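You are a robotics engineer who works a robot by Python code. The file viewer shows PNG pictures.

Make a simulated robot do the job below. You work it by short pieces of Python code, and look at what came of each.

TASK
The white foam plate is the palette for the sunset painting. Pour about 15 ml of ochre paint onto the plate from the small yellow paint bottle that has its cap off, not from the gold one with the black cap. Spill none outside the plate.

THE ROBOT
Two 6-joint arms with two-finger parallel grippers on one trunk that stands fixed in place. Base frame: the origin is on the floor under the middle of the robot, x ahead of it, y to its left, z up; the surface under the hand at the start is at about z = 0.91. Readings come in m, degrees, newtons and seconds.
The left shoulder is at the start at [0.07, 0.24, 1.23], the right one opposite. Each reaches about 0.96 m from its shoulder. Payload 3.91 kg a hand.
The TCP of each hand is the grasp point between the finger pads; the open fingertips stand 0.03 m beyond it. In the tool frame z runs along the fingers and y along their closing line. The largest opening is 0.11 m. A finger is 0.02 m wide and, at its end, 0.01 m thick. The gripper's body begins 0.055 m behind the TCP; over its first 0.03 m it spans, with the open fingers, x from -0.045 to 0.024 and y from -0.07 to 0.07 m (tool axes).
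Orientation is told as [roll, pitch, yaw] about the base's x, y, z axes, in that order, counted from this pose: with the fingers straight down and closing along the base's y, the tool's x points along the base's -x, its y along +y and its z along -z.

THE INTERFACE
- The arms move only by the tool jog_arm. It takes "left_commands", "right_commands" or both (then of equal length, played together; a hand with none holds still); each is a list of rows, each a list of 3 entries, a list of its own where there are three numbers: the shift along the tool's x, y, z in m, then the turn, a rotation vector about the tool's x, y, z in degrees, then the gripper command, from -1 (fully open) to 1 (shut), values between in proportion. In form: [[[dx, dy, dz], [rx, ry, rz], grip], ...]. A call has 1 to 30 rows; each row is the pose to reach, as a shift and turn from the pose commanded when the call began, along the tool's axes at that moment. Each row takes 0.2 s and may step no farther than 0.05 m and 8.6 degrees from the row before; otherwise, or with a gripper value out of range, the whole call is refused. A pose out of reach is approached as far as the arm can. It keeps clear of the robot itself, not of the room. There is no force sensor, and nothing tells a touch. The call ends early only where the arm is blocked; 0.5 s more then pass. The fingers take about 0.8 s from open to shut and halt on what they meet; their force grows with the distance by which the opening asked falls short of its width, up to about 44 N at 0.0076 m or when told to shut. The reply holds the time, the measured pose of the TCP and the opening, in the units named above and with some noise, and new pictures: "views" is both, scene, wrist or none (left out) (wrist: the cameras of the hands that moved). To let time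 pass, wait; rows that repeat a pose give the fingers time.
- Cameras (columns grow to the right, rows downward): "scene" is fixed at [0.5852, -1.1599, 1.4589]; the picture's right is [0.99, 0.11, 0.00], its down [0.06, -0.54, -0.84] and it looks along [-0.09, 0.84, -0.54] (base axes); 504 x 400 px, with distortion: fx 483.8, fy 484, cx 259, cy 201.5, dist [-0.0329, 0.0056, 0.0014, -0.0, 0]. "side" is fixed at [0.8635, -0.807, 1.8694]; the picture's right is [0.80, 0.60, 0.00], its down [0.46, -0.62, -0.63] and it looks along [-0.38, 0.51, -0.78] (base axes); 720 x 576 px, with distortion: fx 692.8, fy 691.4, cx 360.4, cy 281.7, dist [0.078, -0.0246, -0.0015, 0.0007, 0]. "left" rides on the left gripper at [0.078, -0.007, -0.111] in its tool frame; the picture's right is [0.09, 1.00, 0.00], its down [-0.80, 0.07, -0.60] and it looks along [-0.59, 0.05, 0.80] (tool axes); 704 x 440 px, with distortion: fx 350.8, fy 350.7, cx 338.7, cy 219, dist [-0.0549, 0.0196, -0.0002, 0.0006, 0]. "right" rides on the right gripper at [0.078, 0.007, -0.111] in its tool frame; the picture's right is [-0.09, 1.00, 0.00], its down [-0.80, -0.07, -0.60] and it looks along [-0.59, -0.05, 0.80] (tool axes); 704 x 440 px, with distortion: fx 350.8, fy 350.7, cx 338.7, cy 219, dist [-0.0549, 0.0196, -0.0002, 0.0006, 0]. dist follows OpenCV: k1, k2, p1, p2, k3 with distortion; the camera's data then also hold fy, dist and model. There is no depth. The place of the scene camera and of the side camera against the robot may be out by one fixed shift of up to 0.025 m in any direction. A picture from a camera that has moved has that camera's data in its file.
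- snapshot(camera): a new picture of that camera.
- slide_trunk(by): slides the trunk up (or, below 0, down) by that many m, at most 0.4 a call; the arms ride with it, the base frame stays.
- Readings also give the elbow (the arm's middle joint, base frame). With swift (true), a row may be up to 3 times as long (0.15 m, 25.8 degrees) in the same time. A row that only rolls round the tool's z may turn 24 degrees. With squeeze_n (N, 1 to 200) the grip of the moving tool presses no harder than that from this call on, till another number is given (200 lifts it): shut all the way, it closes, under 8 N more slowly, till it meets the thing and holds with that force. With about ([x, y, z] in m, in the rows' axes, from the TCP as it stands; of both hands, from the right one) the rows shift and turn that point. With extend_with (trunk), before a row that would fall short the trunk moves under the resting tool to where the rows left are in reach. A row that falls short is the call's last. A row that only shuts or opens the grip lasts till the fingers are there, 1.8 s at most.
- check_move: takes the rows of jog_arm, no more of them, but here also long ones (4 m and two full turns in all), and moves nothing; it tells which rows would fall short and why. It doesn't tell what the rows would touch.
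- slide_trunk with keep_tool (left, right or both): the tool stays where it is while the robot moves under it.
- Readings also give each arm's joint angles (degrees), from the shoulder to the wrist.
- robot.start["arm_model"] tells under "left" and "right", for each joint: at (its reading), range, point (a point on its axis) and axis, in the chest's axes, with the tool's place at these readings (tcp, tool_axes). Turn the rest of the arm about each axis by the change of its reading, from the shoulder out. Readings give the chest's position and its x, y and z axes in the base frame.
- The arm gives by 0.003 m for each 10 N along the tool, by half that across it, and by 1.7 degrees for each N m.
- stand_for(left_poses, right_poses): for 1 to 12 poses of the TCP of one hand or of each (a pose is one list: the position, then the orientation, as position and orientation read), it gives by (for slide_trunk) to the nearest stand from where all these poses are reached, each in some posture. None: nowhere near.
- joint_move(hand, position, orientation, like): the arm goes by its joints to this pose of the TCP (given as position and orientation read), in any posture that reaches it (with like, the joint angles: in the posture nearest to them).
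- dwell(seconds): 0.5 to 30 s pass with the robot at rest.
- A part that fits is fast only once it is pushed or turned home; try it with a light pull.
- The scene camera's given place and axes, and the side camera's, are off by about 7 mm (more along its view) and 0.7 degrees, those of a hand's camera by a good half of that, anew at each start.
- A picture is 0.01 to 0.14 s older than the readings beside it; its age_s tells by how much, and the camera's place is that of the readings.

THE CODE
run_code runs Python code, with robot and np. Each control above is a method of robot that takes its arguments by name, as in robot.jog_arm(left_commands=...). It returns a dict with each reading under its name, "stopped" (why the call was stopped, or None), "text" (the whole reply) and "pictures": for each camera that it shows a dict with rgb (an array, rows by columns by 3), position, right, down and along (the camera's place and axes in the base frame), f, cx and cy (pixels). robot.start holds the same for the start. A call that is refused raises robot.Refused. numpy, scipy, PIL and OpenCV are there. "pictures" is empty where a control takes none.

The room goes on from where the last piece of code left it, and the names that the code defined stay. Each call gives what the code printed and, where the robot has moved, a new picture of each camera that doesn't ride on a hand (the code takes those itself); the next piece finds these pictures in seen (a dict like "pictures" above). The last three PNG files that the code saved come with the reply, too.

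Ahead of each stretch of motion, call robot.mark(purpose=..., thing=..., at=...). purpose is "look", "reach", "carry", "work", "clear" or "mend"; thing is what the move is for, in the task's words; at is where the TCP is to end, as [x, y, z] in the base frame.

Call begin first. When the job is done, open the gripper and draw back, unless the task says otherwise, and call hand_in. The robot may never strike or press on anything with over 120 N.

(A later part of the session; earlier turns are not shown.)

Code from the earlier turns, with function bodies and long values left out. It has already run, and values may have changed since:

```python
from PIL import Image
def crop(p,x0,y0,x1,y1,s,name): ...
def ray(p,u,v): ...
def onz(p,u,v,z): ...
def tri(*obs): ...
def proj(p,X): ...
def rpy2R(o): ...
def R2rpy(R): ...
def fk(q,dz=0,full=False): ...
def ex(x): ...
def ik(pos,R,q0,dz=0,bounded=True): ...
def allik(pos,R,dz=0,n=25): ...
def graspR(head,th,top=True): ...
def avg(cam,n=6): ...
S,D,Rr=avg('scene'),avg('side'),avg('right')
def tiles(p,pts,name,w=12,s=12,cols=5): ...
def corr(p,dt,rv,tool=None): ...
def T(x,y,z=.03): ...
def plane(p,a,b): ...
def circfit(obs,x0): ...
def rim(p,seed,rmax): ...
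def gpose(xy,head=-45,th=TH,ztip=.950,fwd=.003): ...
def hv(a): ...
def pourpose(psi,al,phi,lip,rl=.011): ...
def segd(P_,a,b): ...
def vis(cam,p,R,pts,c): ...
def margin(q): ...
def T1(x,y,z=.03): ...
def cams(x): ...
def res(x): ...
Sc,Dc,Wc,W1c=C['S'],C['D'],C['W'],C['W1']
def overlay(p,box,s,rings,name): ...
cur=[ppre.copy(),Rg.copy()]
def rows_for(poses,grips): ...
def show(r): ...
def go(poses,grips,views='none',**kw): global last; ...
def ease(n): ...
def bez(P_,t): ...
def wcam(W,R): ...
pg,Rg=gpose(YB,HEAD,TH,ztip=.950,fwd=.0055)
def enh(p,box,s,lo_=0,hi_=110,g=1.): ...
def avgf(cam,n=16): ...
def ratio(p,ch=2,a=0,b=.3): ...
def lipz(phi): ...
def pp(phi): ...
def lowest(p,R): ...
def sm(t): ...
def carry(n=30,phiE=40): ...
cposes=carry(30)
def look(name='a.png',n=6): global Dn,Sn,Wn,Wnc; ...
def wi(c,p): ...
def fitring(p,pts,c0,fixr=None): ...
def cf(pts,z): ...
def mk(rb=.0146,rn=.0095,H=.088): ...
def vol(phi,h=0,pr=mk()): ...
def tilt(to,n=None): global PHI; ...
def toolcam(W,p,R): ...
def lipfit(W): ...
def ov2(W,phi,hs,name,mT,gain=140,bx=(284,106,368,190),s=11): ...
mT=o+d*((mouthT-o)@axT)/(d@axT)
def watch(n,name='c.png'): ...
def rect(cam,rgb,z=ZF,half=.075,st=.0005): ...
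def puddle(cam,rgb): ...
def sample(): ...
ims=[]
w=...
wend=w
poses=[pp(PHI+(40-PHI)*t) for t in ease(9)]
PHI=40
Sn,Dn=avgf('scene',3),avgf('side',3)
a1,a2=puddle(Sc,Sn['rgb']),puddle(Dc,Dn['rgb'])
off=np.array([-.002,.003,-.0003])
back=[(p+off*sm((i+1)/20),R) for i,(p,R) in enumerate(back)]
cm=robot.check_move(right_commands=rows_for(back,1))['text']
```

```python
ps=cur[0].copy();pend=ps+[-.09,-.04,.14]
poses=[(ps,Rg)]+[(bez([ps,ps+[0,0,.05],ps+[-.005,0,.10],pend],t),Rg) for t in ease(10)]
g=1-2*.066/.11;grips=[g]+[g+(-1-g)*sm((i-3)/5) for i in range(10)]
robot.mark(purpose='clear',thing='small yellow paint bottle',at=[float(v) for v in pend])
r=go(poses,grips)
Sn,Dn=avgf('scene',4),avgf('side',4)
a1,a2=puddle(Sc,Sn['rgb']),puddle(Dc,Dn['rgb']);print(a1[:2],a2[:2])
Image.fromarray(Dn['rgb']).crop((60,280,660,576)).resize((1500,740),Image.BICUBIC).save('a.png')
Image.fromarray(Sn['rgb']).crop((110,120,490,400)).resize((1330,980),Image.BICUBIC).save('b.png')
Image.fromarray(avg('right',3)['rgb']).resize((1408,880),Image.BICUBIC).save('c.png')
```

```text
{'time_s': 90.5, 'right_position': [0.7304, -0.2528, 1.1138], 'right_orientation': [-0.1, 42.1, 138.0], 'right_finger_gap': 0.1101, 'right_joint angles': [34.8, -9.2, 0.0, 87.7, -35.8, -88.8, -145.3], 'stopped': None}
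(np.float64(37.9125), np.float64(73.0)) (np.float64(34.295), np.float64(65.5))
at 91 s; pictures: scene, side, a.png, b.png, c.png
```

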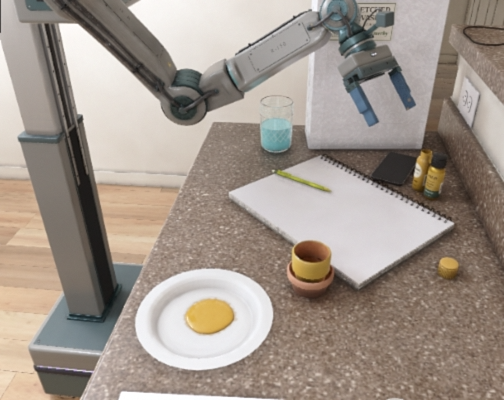

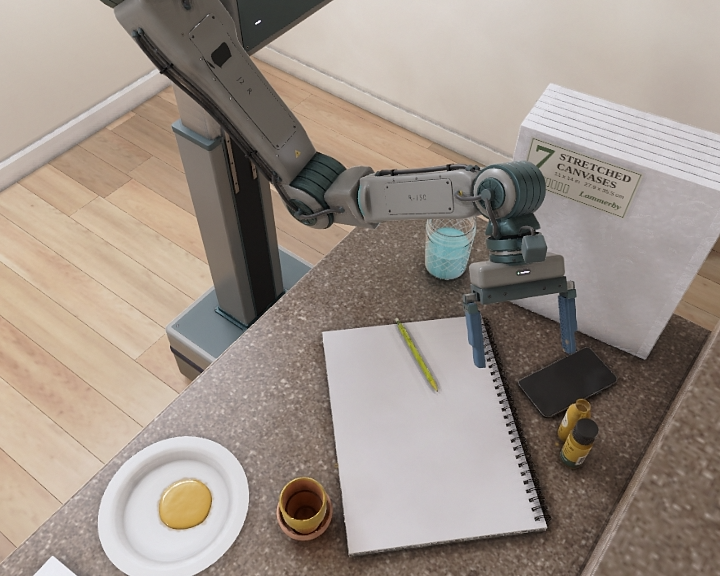

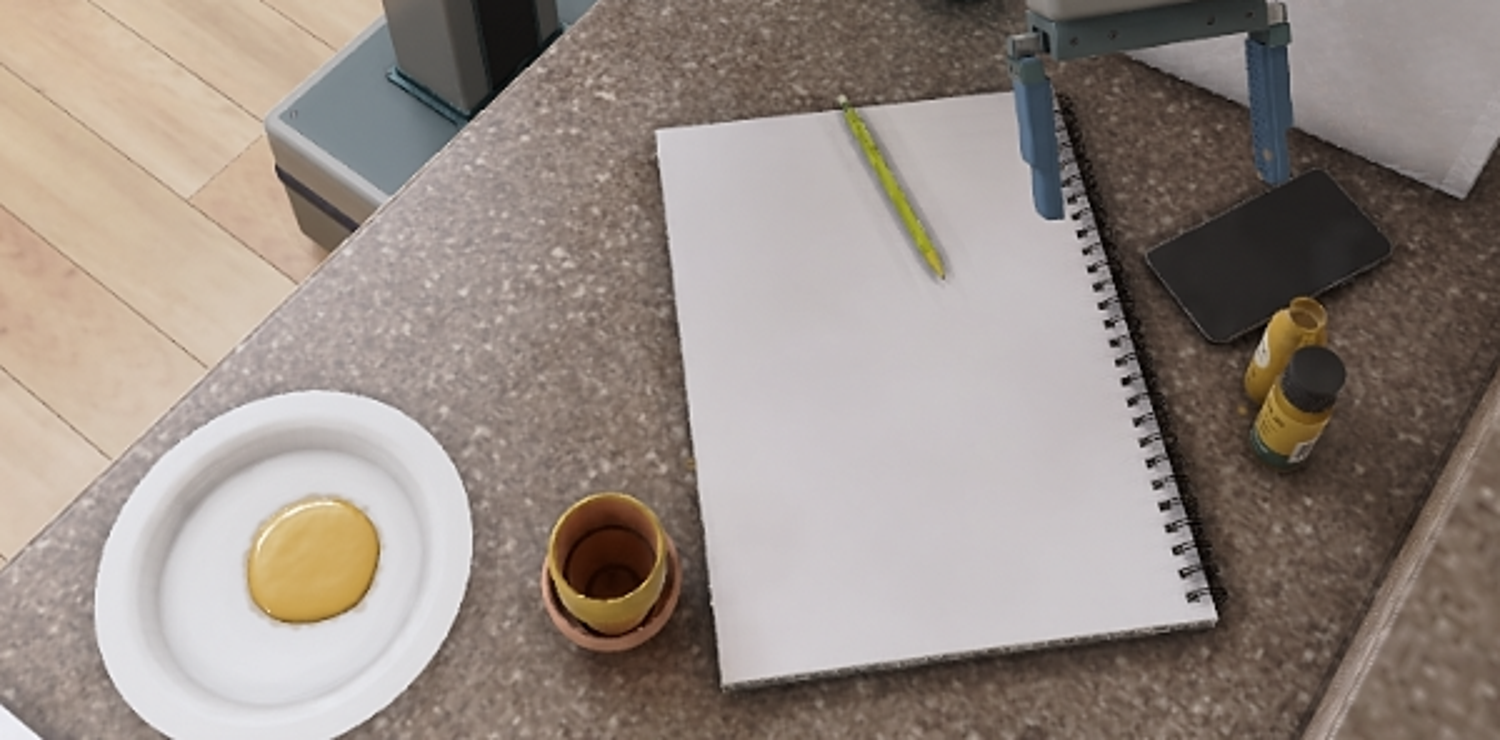

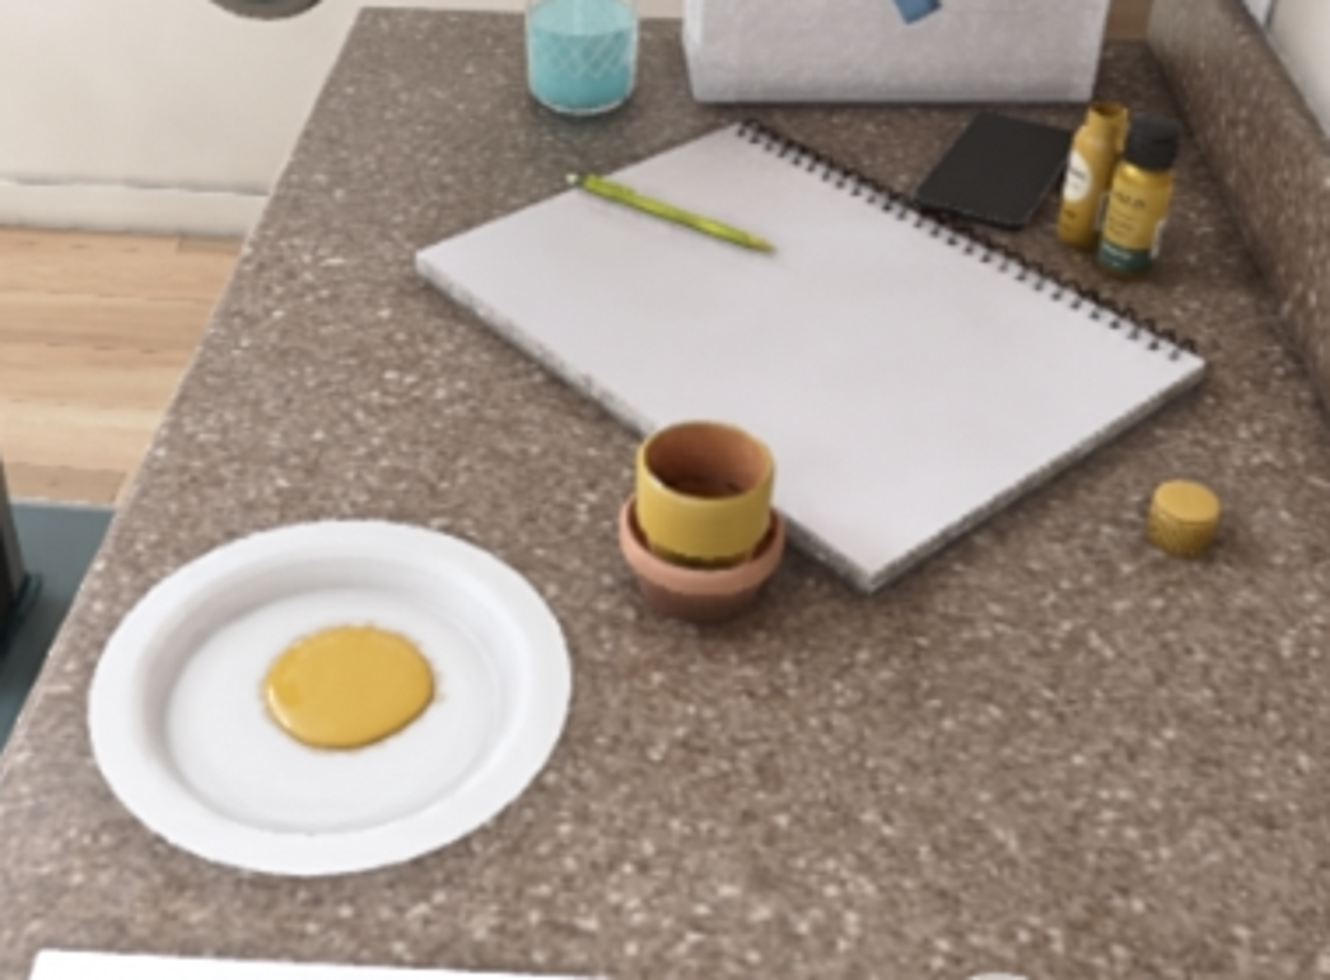

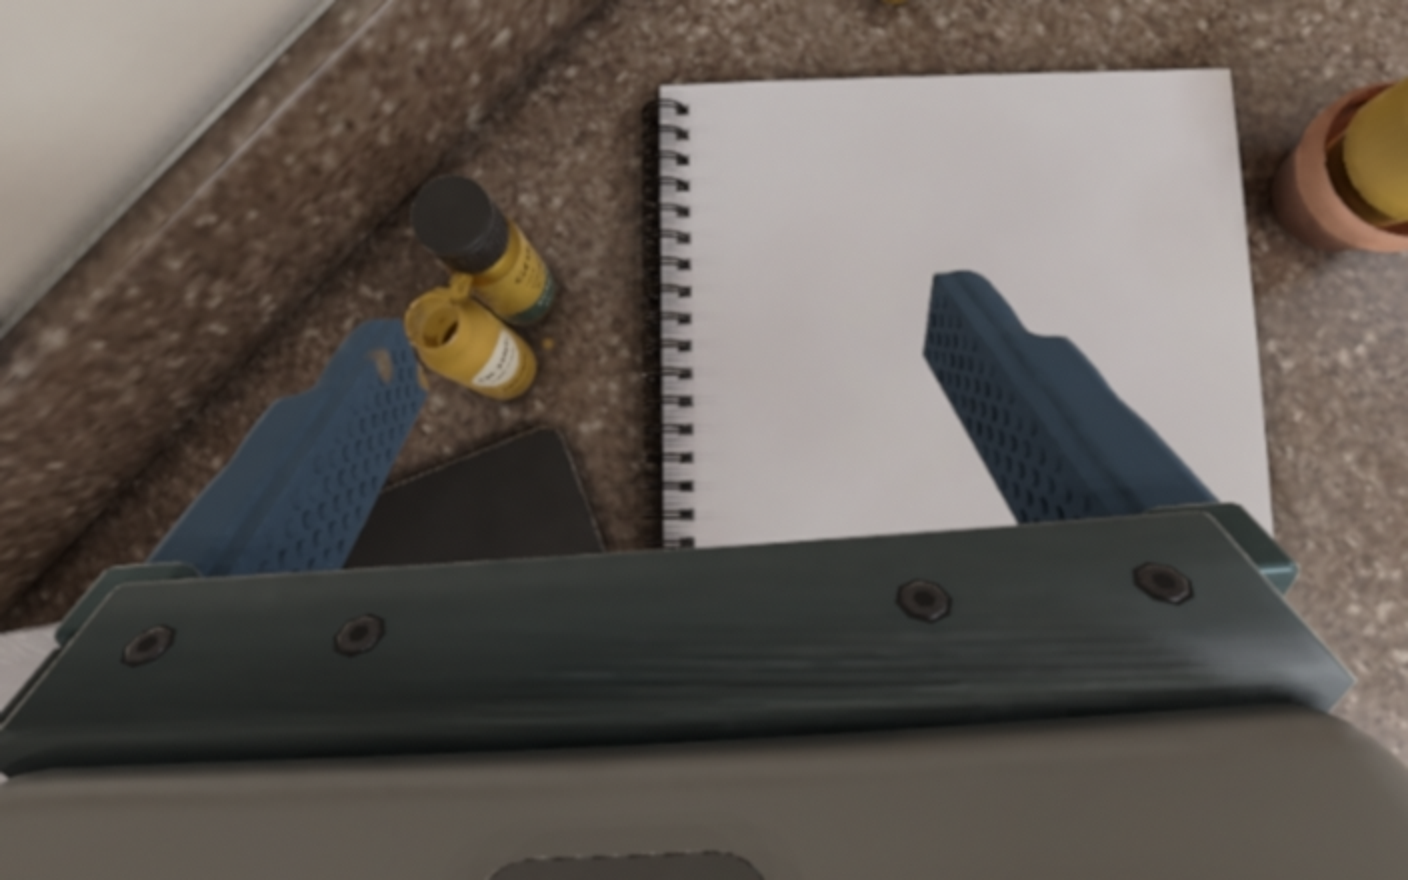

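```python
Dn=avgf('side',10)
def yel(a):a=a.astype(float);return (a[...,0]-a[...,2])/(a.sum(-1)+1)
df=yel(Dn['rgb'])-yel(D['rgb'])
Image.fromarray(np.clip(df*1500,0,255).astype(np.uint8)).crop((60,280,660,576)).resize((1500,740),Image.BICUBIC).save('a.png')
tiles(D,[(336,465),(557,444)],'t1.png',cols=2);tiles(Dn,[(336,465),(557,444)],'t2.png',cols=2)
Image.fromarray(np.vstack([np.array(Image.open('t1.png')),np.array(Image.open('t2.png'))])).save('b.png')
import os;os.remove('t1.png');os.remove('t2.png')
```

```text
at 91 s; pictures: a.png, b.png
```

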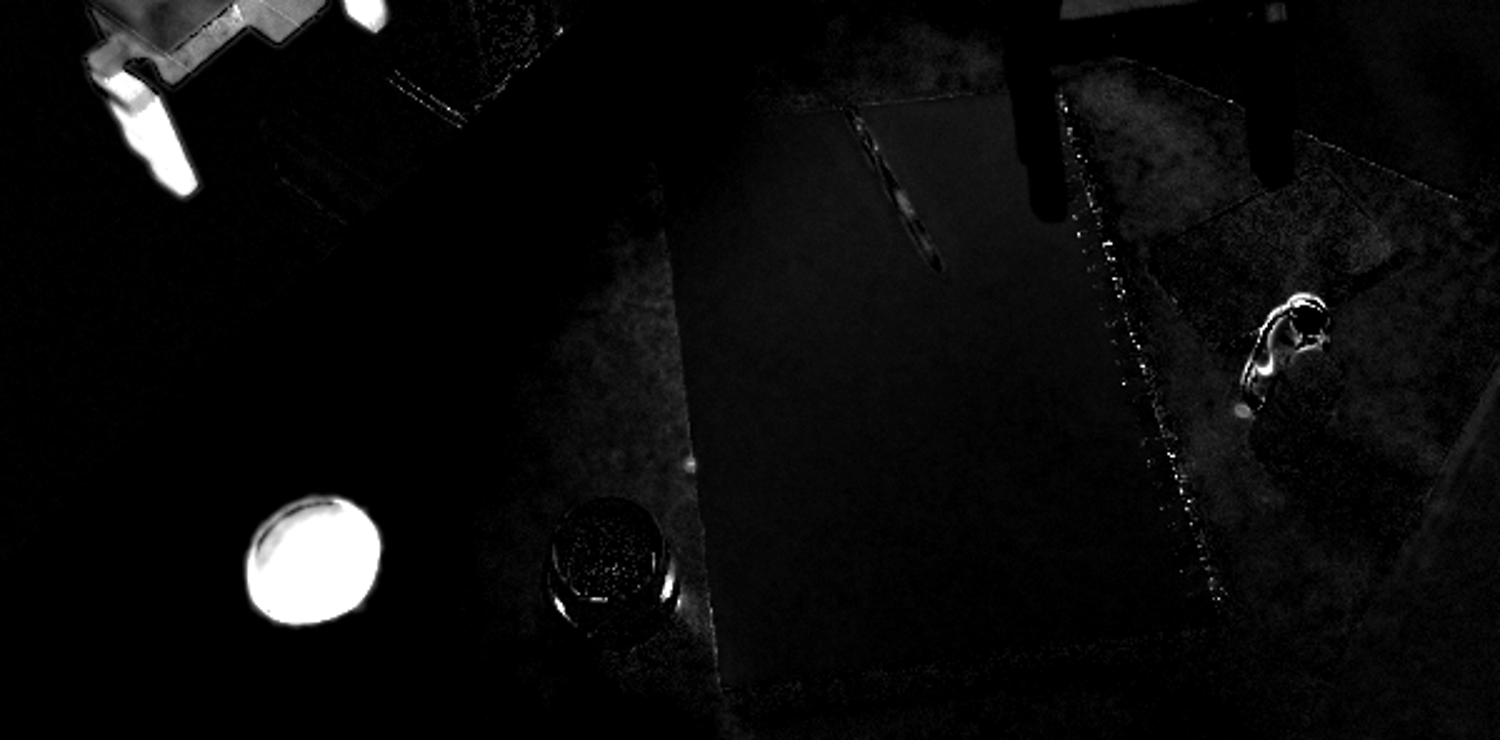

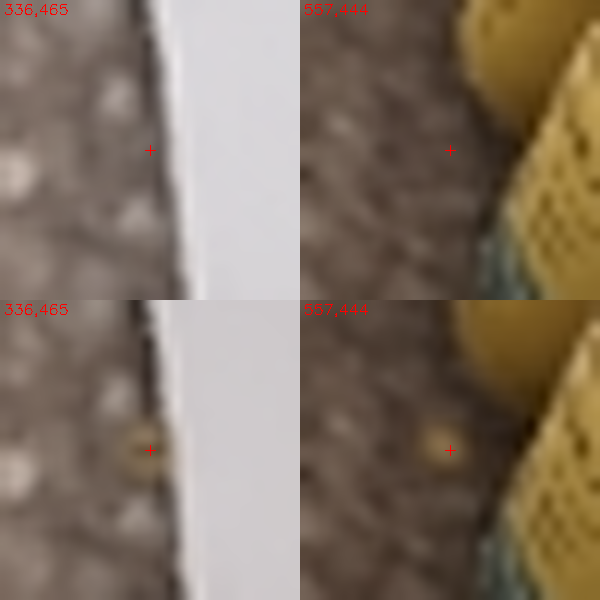

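Request:
hand_in()

```text
Handed in.
```

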